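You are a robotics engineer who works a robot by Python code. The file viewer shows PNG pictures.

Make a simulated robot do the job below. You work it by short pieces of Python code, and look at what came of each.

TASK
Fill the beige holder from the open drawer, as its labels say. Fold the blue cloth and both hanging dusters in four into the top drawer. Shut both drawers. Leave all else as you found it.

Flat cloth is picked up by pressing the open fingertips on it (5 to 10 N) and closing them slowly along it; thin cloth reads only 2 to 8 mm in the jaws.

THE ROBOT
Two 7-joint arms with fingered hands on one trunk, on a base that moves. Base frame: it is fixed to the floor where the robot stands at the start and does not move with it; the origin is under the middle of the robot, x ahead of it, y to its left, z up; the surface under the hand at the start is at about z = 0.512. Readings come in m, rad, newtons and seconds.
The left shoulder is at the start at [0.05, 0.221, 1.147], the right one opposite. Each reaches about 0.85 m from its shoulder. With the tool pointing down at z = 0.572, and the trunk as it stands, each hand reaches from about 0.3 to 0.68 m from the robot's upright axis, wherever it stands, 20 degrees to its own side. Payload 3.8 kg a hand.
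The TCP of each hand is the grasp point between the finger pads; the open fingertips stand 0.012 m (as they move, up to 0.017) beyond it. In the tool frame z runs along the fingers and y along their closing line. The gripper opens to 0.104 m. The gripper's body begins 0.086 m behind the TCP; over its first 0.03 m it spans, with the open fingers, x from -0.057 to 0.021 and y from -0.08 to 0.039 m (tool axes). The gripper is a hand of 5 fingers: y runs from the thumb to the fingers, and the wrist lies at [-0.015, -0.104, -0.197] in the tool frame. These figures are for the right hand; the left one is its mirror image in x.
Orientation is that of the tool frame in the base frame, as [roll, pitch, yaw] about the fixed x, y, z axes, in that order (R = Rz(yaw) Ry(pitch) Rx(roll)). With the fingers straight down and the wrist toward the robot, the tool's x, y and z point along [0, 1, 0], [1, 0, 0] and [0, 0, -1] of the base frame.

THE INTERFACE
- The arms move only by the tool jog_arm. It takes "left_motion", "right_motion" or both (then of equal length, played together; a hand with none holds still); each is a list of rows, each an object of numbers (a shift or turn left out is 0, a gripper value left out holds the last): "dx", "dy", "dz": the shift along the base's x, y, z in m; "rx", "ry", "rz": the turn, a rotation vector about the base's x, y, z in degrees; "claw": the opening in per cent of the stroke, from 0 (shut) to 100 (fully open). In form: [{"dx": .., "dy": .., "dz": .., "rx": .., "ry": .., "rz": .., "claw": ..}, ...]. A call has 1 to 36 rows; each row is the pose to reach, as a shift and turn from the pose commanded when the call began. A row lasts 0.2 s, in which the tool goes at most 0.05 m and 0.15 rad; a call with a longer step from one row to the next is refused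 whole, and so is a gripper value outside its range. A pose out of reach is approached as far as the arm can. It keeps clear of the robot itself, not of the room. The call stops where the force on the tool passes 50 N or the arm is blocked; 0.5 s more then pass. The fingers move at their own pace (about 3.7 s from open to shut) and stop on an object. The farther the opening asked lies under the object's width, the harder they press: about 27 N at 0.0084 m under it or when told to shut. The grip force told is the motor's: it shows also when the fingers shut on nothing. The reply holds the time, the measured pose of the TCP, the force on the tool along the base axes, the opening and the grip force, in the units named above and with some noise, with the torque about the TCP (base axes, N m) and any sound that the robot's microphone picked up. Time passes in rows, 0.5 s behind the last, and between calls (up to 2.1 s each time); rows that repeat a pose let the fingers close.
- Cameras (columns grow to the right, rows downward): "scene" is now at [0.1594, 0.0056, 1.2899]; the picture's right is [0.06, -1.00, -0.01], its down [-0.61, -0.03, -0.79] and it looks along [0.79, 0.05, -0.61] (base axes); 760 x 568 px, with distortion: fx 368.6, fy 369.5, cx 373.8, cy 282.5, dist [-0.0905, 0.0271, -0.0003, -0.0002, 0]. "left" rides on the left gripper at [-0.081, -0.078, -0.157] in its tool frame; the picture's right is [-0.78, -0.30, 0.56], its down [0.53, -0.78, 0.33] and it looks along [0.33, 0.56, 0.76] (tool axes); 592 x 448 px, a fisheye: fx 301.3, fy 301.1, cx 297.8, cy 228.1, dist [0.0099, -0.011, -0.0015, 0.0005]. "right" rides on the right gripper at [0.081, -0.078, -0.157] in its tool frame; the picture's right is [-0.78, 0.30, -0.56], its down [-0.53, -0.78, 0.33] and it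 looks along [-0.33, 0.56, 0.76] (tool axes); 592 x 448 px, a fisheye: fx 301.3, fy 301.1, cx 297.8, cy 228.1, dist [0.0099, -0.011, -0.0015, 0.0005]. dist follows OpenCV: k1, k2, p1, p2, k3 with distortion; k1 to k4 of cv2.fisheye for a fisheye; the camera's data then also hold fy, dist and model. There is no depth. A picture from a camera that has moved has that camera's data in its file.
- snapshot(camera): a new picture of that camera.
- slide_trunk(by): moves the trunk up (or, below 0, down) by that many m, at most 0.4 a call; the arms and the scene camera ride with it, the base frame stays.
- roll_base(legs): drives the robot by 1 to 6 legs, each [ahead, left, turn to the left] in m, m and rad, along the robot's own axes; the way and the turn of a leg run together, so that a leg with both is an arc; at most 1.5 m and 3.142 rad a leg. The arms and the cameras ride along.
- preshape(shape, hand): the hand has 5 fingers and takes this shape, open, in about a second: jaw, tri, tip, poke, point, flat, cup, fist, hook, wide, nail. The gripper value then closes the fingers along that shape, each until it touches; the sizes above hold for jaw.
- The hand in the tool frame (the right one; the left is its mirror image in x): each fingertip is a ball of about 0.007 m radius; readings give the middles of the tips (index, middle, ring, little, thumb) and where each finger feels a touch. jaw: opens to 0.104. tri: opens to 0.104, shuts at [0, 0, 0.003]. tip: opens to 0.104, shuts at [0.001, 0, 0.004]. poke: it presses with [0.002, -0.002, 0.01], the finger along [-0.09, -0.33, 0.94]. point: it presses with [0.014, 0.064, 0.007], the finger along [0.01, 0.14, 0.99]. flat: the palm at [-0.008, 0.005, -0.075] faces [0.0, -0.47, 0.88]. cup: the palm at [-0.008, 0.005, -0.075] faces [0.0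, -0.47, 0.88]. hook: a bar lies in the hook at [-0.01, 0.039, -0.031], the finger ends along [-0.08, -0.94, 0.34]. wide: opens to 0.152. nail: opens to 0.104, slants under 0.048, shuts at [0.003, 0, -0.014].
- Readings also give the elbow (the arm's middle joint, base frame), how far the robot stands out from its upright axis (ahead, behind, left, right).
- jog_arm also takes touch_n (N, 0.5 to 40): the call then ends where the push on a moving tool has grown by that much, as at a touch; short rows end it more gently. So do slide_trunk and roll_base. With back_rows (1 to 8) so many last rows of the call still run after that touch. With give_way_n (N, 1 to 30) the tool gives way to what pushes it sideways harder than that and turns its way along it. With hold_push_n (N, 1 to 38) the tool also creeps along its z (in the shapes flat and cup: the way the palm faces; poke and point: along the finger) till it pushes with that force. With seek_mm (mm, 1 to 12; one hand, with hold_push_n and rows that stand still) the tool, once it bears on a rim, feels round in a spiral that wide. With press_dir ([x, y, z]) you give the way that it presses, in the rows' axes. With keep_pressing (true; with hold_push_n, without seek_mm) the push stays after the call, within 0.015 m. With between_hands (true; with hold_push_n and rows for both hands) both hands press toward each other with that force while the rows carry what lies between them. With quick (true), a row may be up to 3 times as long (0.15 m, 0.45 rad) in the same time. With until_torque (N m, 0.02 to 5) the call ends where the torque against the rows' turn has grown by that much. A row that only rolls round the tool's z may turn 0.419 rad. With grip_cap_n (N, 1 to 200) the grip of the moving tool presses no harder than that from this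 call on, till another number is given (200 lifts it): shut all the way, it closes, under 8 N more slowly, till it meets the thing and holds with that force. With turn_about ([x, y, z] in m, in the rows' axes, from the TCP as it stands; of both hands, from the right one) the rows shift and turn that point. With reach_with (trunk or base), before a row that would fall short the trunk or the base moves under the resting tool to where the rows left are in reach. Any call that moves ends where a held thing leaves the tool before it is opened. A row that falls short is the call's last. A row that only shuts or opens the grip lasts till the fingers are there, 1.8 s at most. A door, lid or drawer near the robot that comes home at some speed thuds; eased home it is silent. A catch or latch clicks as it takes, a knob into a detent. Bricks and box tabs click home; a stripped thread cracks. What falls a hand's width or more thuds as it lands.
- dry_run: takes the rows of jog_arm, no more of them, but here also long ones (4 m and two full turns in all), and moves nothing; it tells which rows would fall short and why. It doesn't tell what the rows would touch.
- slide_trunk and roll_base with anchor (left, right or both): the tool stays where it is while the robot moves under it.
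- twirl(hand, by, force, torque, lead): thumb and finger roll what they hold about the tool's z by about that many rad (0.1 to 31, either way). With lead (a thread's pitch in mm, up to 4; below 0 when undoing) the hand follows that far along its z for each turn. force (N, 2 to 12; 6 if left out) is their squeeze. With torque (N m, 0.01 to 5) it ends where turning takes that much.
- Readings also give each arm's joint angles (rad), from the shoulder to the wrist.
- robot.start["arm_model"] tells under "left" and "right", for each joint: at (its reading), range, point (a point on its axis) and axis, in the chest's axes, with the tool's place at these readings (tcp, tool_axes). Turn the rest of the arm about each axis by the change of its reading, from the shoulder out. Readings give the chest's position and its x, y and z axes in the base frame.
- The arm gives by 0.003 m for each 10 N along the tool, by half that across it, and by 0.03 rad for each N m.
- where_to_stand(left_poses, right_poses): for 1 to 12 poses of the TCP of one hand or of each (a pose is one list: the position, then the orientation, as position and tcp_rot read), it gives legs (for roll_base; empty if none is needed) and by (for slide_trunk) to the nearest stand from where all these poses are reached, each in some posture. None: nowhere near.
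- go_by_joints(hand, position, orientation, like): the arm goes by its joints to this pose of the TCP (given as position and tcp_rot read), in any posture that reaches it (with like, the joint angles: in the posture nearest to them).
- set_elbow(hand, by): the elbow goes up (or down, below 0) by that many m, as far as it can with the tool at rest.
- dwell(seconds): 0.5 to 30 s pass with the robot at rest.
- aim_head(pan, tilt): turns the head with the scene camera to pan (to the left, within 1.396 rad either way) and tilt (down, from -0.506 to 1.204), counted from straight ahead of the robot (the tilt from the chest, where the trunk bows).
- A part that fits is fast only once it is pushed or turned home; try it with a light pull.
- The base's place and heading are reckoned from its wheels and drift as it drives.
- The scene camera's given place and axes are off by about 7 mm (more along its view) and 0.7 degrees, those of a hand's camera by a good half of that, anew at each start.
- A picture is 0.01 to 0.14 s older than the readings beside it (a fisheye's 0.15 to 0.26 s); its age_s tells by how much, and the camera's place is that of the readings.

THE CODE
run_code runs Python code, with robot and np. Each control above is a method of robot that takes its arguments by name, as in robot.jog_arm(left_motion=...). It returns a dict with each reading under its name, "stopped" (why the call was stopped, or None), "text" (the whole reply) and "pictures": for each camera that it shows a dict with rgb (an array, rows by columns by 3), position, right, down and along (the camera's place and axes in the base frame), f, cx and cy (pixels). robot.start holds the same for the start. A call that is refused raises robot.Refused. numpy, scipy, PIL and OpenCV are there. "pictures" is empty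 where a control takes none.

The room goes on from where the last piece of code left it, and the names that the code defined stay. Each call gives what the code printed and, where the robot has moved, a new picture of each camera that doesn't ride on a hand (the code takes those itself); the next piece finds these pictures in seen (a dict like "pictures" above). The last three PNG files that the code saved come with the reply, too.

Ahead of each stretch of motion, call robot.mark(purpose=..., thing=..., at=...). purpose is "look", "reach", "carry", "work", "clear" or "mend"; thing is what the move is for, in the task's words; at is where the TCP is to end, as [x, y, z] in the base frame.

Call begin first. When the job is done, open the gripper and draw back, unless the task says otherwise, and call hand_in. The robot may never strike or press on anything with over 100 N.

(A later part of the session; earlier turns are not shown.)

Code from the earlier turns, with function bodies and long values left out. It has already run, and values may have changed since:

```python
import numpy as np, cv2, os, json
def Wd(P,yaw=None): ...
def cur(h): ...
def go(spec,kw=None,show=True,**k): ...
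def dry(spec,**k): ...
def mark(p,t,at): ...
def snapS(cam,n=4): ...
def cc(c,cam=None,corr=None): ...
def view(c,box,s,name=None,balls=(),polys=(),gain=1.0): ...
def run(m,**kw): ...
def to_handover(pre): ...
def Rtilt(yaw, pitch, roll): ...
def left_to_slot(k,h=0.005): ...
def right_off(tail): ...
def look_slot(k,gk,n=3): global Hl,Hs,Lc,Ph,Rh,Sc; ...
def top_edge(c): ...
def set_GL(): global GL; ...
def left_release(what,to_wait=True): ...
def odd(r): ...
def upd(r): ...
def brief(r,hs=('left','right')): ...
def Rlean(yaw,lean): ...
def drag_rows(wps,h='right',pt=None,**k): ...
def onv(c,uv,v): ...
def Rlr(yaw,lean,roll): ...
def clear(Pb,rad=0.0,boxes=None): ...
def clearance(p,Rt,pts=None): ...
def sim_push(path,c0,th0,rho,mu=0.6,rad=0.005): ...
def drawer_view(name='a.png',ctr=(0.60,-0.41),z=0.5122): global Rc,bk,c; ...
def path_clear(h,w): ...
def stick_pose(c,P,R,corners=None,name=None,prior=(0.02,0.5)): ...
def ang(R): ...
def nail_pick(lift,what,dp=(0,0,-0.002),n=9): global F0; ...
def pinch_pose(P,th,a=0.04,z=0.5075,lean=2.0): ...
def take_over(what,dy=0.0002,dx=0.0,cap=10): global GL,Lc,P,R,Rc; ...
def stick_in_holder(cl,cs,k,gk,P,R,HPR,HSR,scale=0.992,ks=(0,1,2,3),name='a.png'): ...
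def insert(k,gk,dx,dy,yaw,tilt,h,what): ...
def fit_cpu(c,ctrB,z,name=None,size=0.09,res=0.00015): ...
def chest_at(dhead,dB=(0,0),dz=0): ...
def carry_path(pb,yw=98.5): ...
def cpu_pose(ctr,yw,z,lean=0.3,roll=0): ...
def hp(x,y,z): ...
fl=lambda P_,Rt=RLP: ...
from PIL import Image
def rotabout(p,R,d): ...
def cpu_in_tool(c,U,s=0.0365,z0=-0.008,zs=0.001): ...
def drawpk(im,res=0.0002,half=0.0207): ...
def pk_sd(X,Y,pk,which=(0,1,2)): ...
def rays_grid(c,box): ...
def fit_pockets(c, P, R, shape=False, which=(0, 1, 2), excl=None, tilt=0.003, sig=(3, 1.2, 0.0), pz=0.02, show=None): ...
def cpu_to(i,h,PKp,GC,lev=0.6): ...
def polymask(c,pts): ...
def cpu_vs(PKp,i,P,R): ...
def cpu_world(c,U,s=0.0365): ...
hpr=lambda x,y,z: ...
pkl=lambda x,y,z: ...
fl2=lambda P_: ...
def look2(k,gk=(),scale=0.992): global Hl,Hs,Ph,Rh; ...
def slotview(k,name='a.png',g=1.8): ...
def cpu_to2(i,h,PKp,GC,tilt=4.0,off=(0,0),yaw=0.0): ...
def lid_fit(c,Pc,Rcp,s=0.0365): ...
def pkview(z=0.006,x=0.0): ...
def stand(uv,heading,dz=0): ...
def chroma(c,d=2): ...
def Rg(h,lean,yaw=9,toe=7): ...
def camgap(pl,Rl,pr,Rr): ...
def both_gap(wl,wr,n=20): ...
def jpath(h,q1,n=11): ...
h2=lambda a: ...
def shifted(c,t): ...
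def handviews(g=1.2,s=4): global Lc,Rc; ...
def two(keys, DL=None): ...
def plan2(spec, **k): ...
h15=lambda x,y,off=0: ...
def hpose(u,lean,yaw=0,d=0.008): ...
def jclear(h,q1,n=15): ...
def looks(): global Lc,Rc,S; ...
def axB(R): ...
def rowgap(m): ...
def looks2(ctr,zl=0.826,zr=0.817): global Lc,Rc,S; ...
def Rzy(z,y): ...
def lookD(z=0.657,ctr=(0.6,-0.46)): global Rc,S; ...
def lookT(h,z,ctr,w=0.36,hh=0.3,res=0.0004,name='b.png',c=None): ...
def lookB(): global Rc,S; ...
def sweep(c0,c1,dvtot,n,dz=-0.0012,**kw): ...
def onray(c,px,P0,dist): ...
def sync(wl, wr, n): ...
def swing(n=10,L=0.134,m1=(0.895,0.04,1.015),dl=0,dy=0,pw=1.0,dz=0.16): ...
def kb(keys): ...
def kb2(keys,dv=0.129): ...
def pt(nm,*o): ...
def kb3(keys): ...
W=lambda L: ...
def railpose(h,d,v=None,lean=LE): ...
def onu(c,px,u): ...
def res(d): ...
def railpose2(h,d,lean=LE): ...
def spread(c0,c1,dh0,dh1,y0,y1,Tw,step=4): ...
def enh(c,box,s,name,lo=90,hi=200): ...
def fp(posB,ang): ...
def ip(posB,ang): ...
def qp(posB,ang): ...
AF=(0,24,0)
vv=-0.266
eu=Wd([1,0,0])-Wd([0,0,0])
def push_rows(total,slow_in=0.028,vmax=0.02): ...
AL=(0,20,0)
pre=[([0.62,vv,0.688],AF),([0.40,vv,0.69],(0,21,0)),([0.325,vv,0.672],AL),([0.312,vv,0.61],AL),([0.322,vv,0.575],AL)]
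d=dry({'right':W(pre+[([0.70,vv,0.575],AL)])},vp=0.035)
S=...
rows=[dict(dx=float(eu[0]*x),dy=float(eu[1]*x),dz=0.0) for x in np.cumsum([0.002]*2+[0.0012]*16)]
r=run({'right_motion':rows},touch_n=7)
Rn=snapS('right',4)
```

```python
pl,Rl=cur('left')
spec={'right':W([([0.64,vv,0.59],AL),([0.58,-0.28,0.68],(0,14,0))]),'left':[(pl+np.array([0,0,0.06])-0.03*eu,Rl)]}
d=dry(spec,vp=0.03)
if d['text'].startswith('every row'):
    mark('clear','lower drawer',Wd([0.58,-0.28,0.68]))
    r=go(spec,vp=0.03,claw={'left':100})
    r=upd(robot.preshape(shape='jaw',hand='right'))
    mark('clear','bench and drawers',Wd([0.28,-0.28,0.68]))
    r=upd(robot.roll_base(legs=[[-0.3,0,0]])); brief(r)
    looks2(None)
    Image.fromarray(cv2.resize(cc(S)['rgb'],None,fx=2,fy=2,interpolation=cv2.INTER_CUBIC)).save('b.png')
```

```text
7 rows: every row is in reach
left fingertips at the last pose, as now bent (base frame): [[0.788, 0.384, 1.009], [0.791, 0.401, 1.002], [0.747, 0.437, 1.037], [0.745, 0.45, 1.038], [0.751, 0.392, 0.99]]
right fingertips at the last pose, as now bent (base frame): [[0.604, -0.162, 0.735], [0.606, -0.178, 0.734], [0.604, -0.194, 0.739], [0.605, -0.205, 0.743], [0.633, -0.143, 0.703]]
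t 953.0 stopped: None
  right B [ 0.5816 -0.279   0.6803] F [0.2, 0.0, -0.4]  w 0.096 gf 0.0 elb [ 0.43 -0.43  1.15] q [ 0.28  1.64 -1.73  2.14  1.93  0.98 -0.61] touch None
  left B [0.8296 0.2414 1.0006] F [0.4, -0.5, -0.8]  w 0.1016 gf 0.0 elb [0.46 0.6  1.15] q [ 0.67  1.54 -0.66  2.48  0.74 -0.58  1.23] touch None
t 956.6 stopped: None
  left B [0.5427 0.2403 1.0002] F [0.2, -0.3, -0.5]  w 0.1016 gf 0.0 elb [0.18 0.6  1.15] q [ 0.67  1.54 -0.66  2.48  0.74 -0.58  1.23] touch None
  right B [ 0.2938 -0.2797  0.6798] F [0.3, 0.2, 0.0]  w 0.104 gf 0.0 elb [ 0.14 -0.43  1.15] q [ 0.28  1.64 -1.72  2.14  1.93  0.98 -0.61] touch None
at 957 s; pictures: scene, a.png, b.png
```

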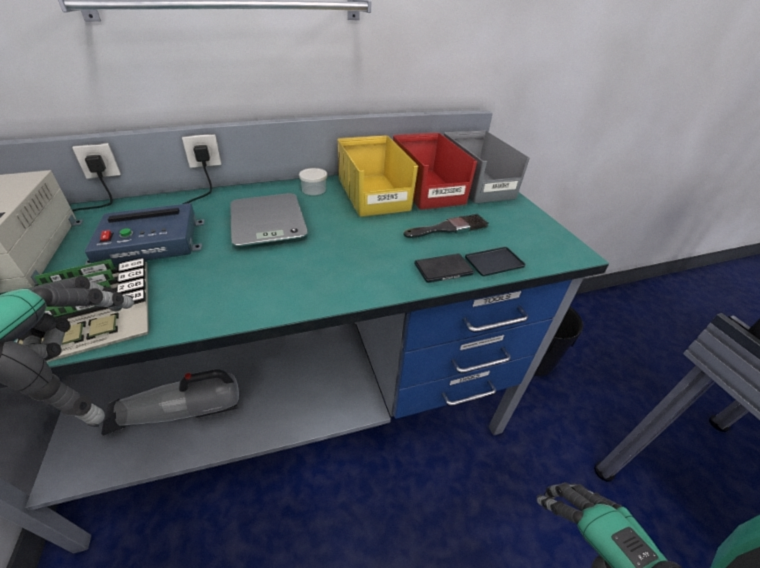

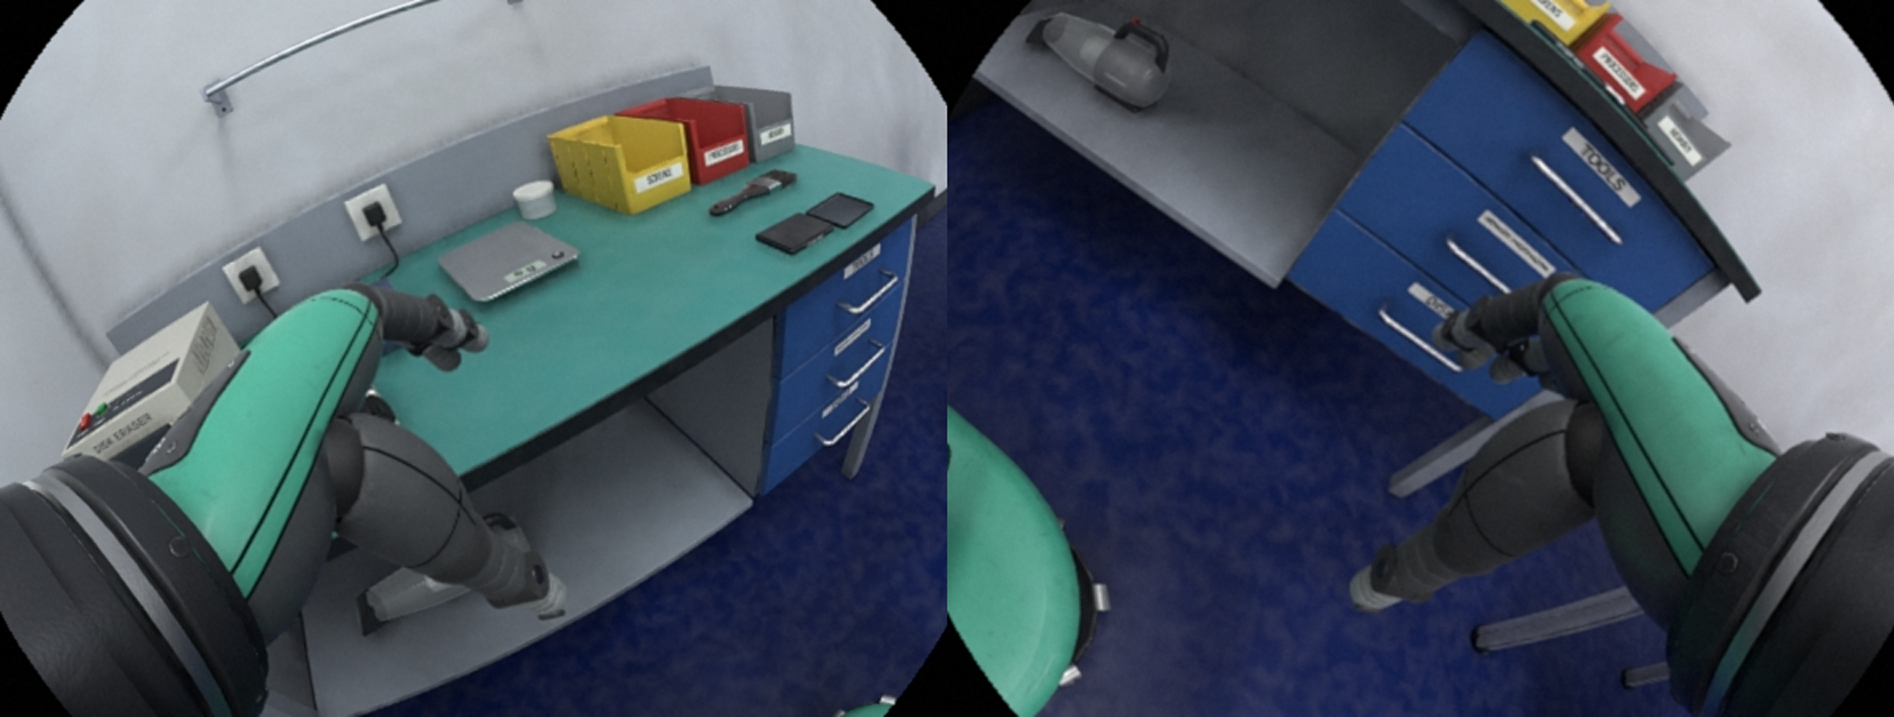

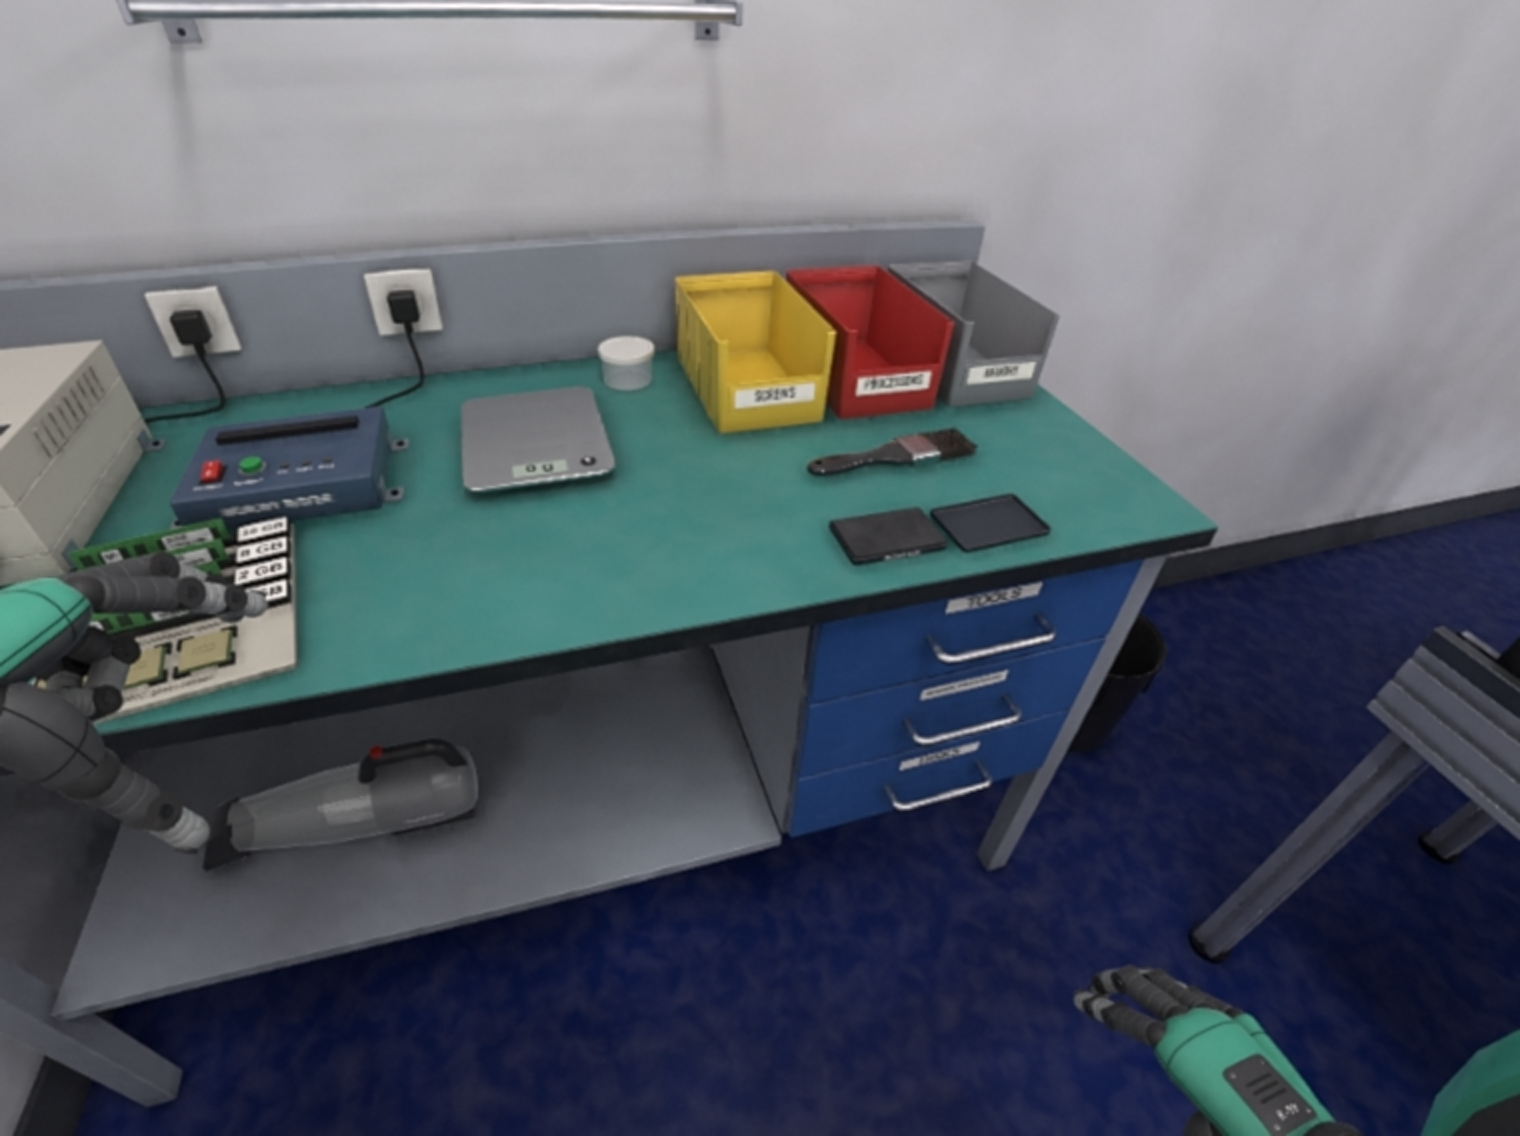

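Request:
hand_in()

```text
Handed in.
```

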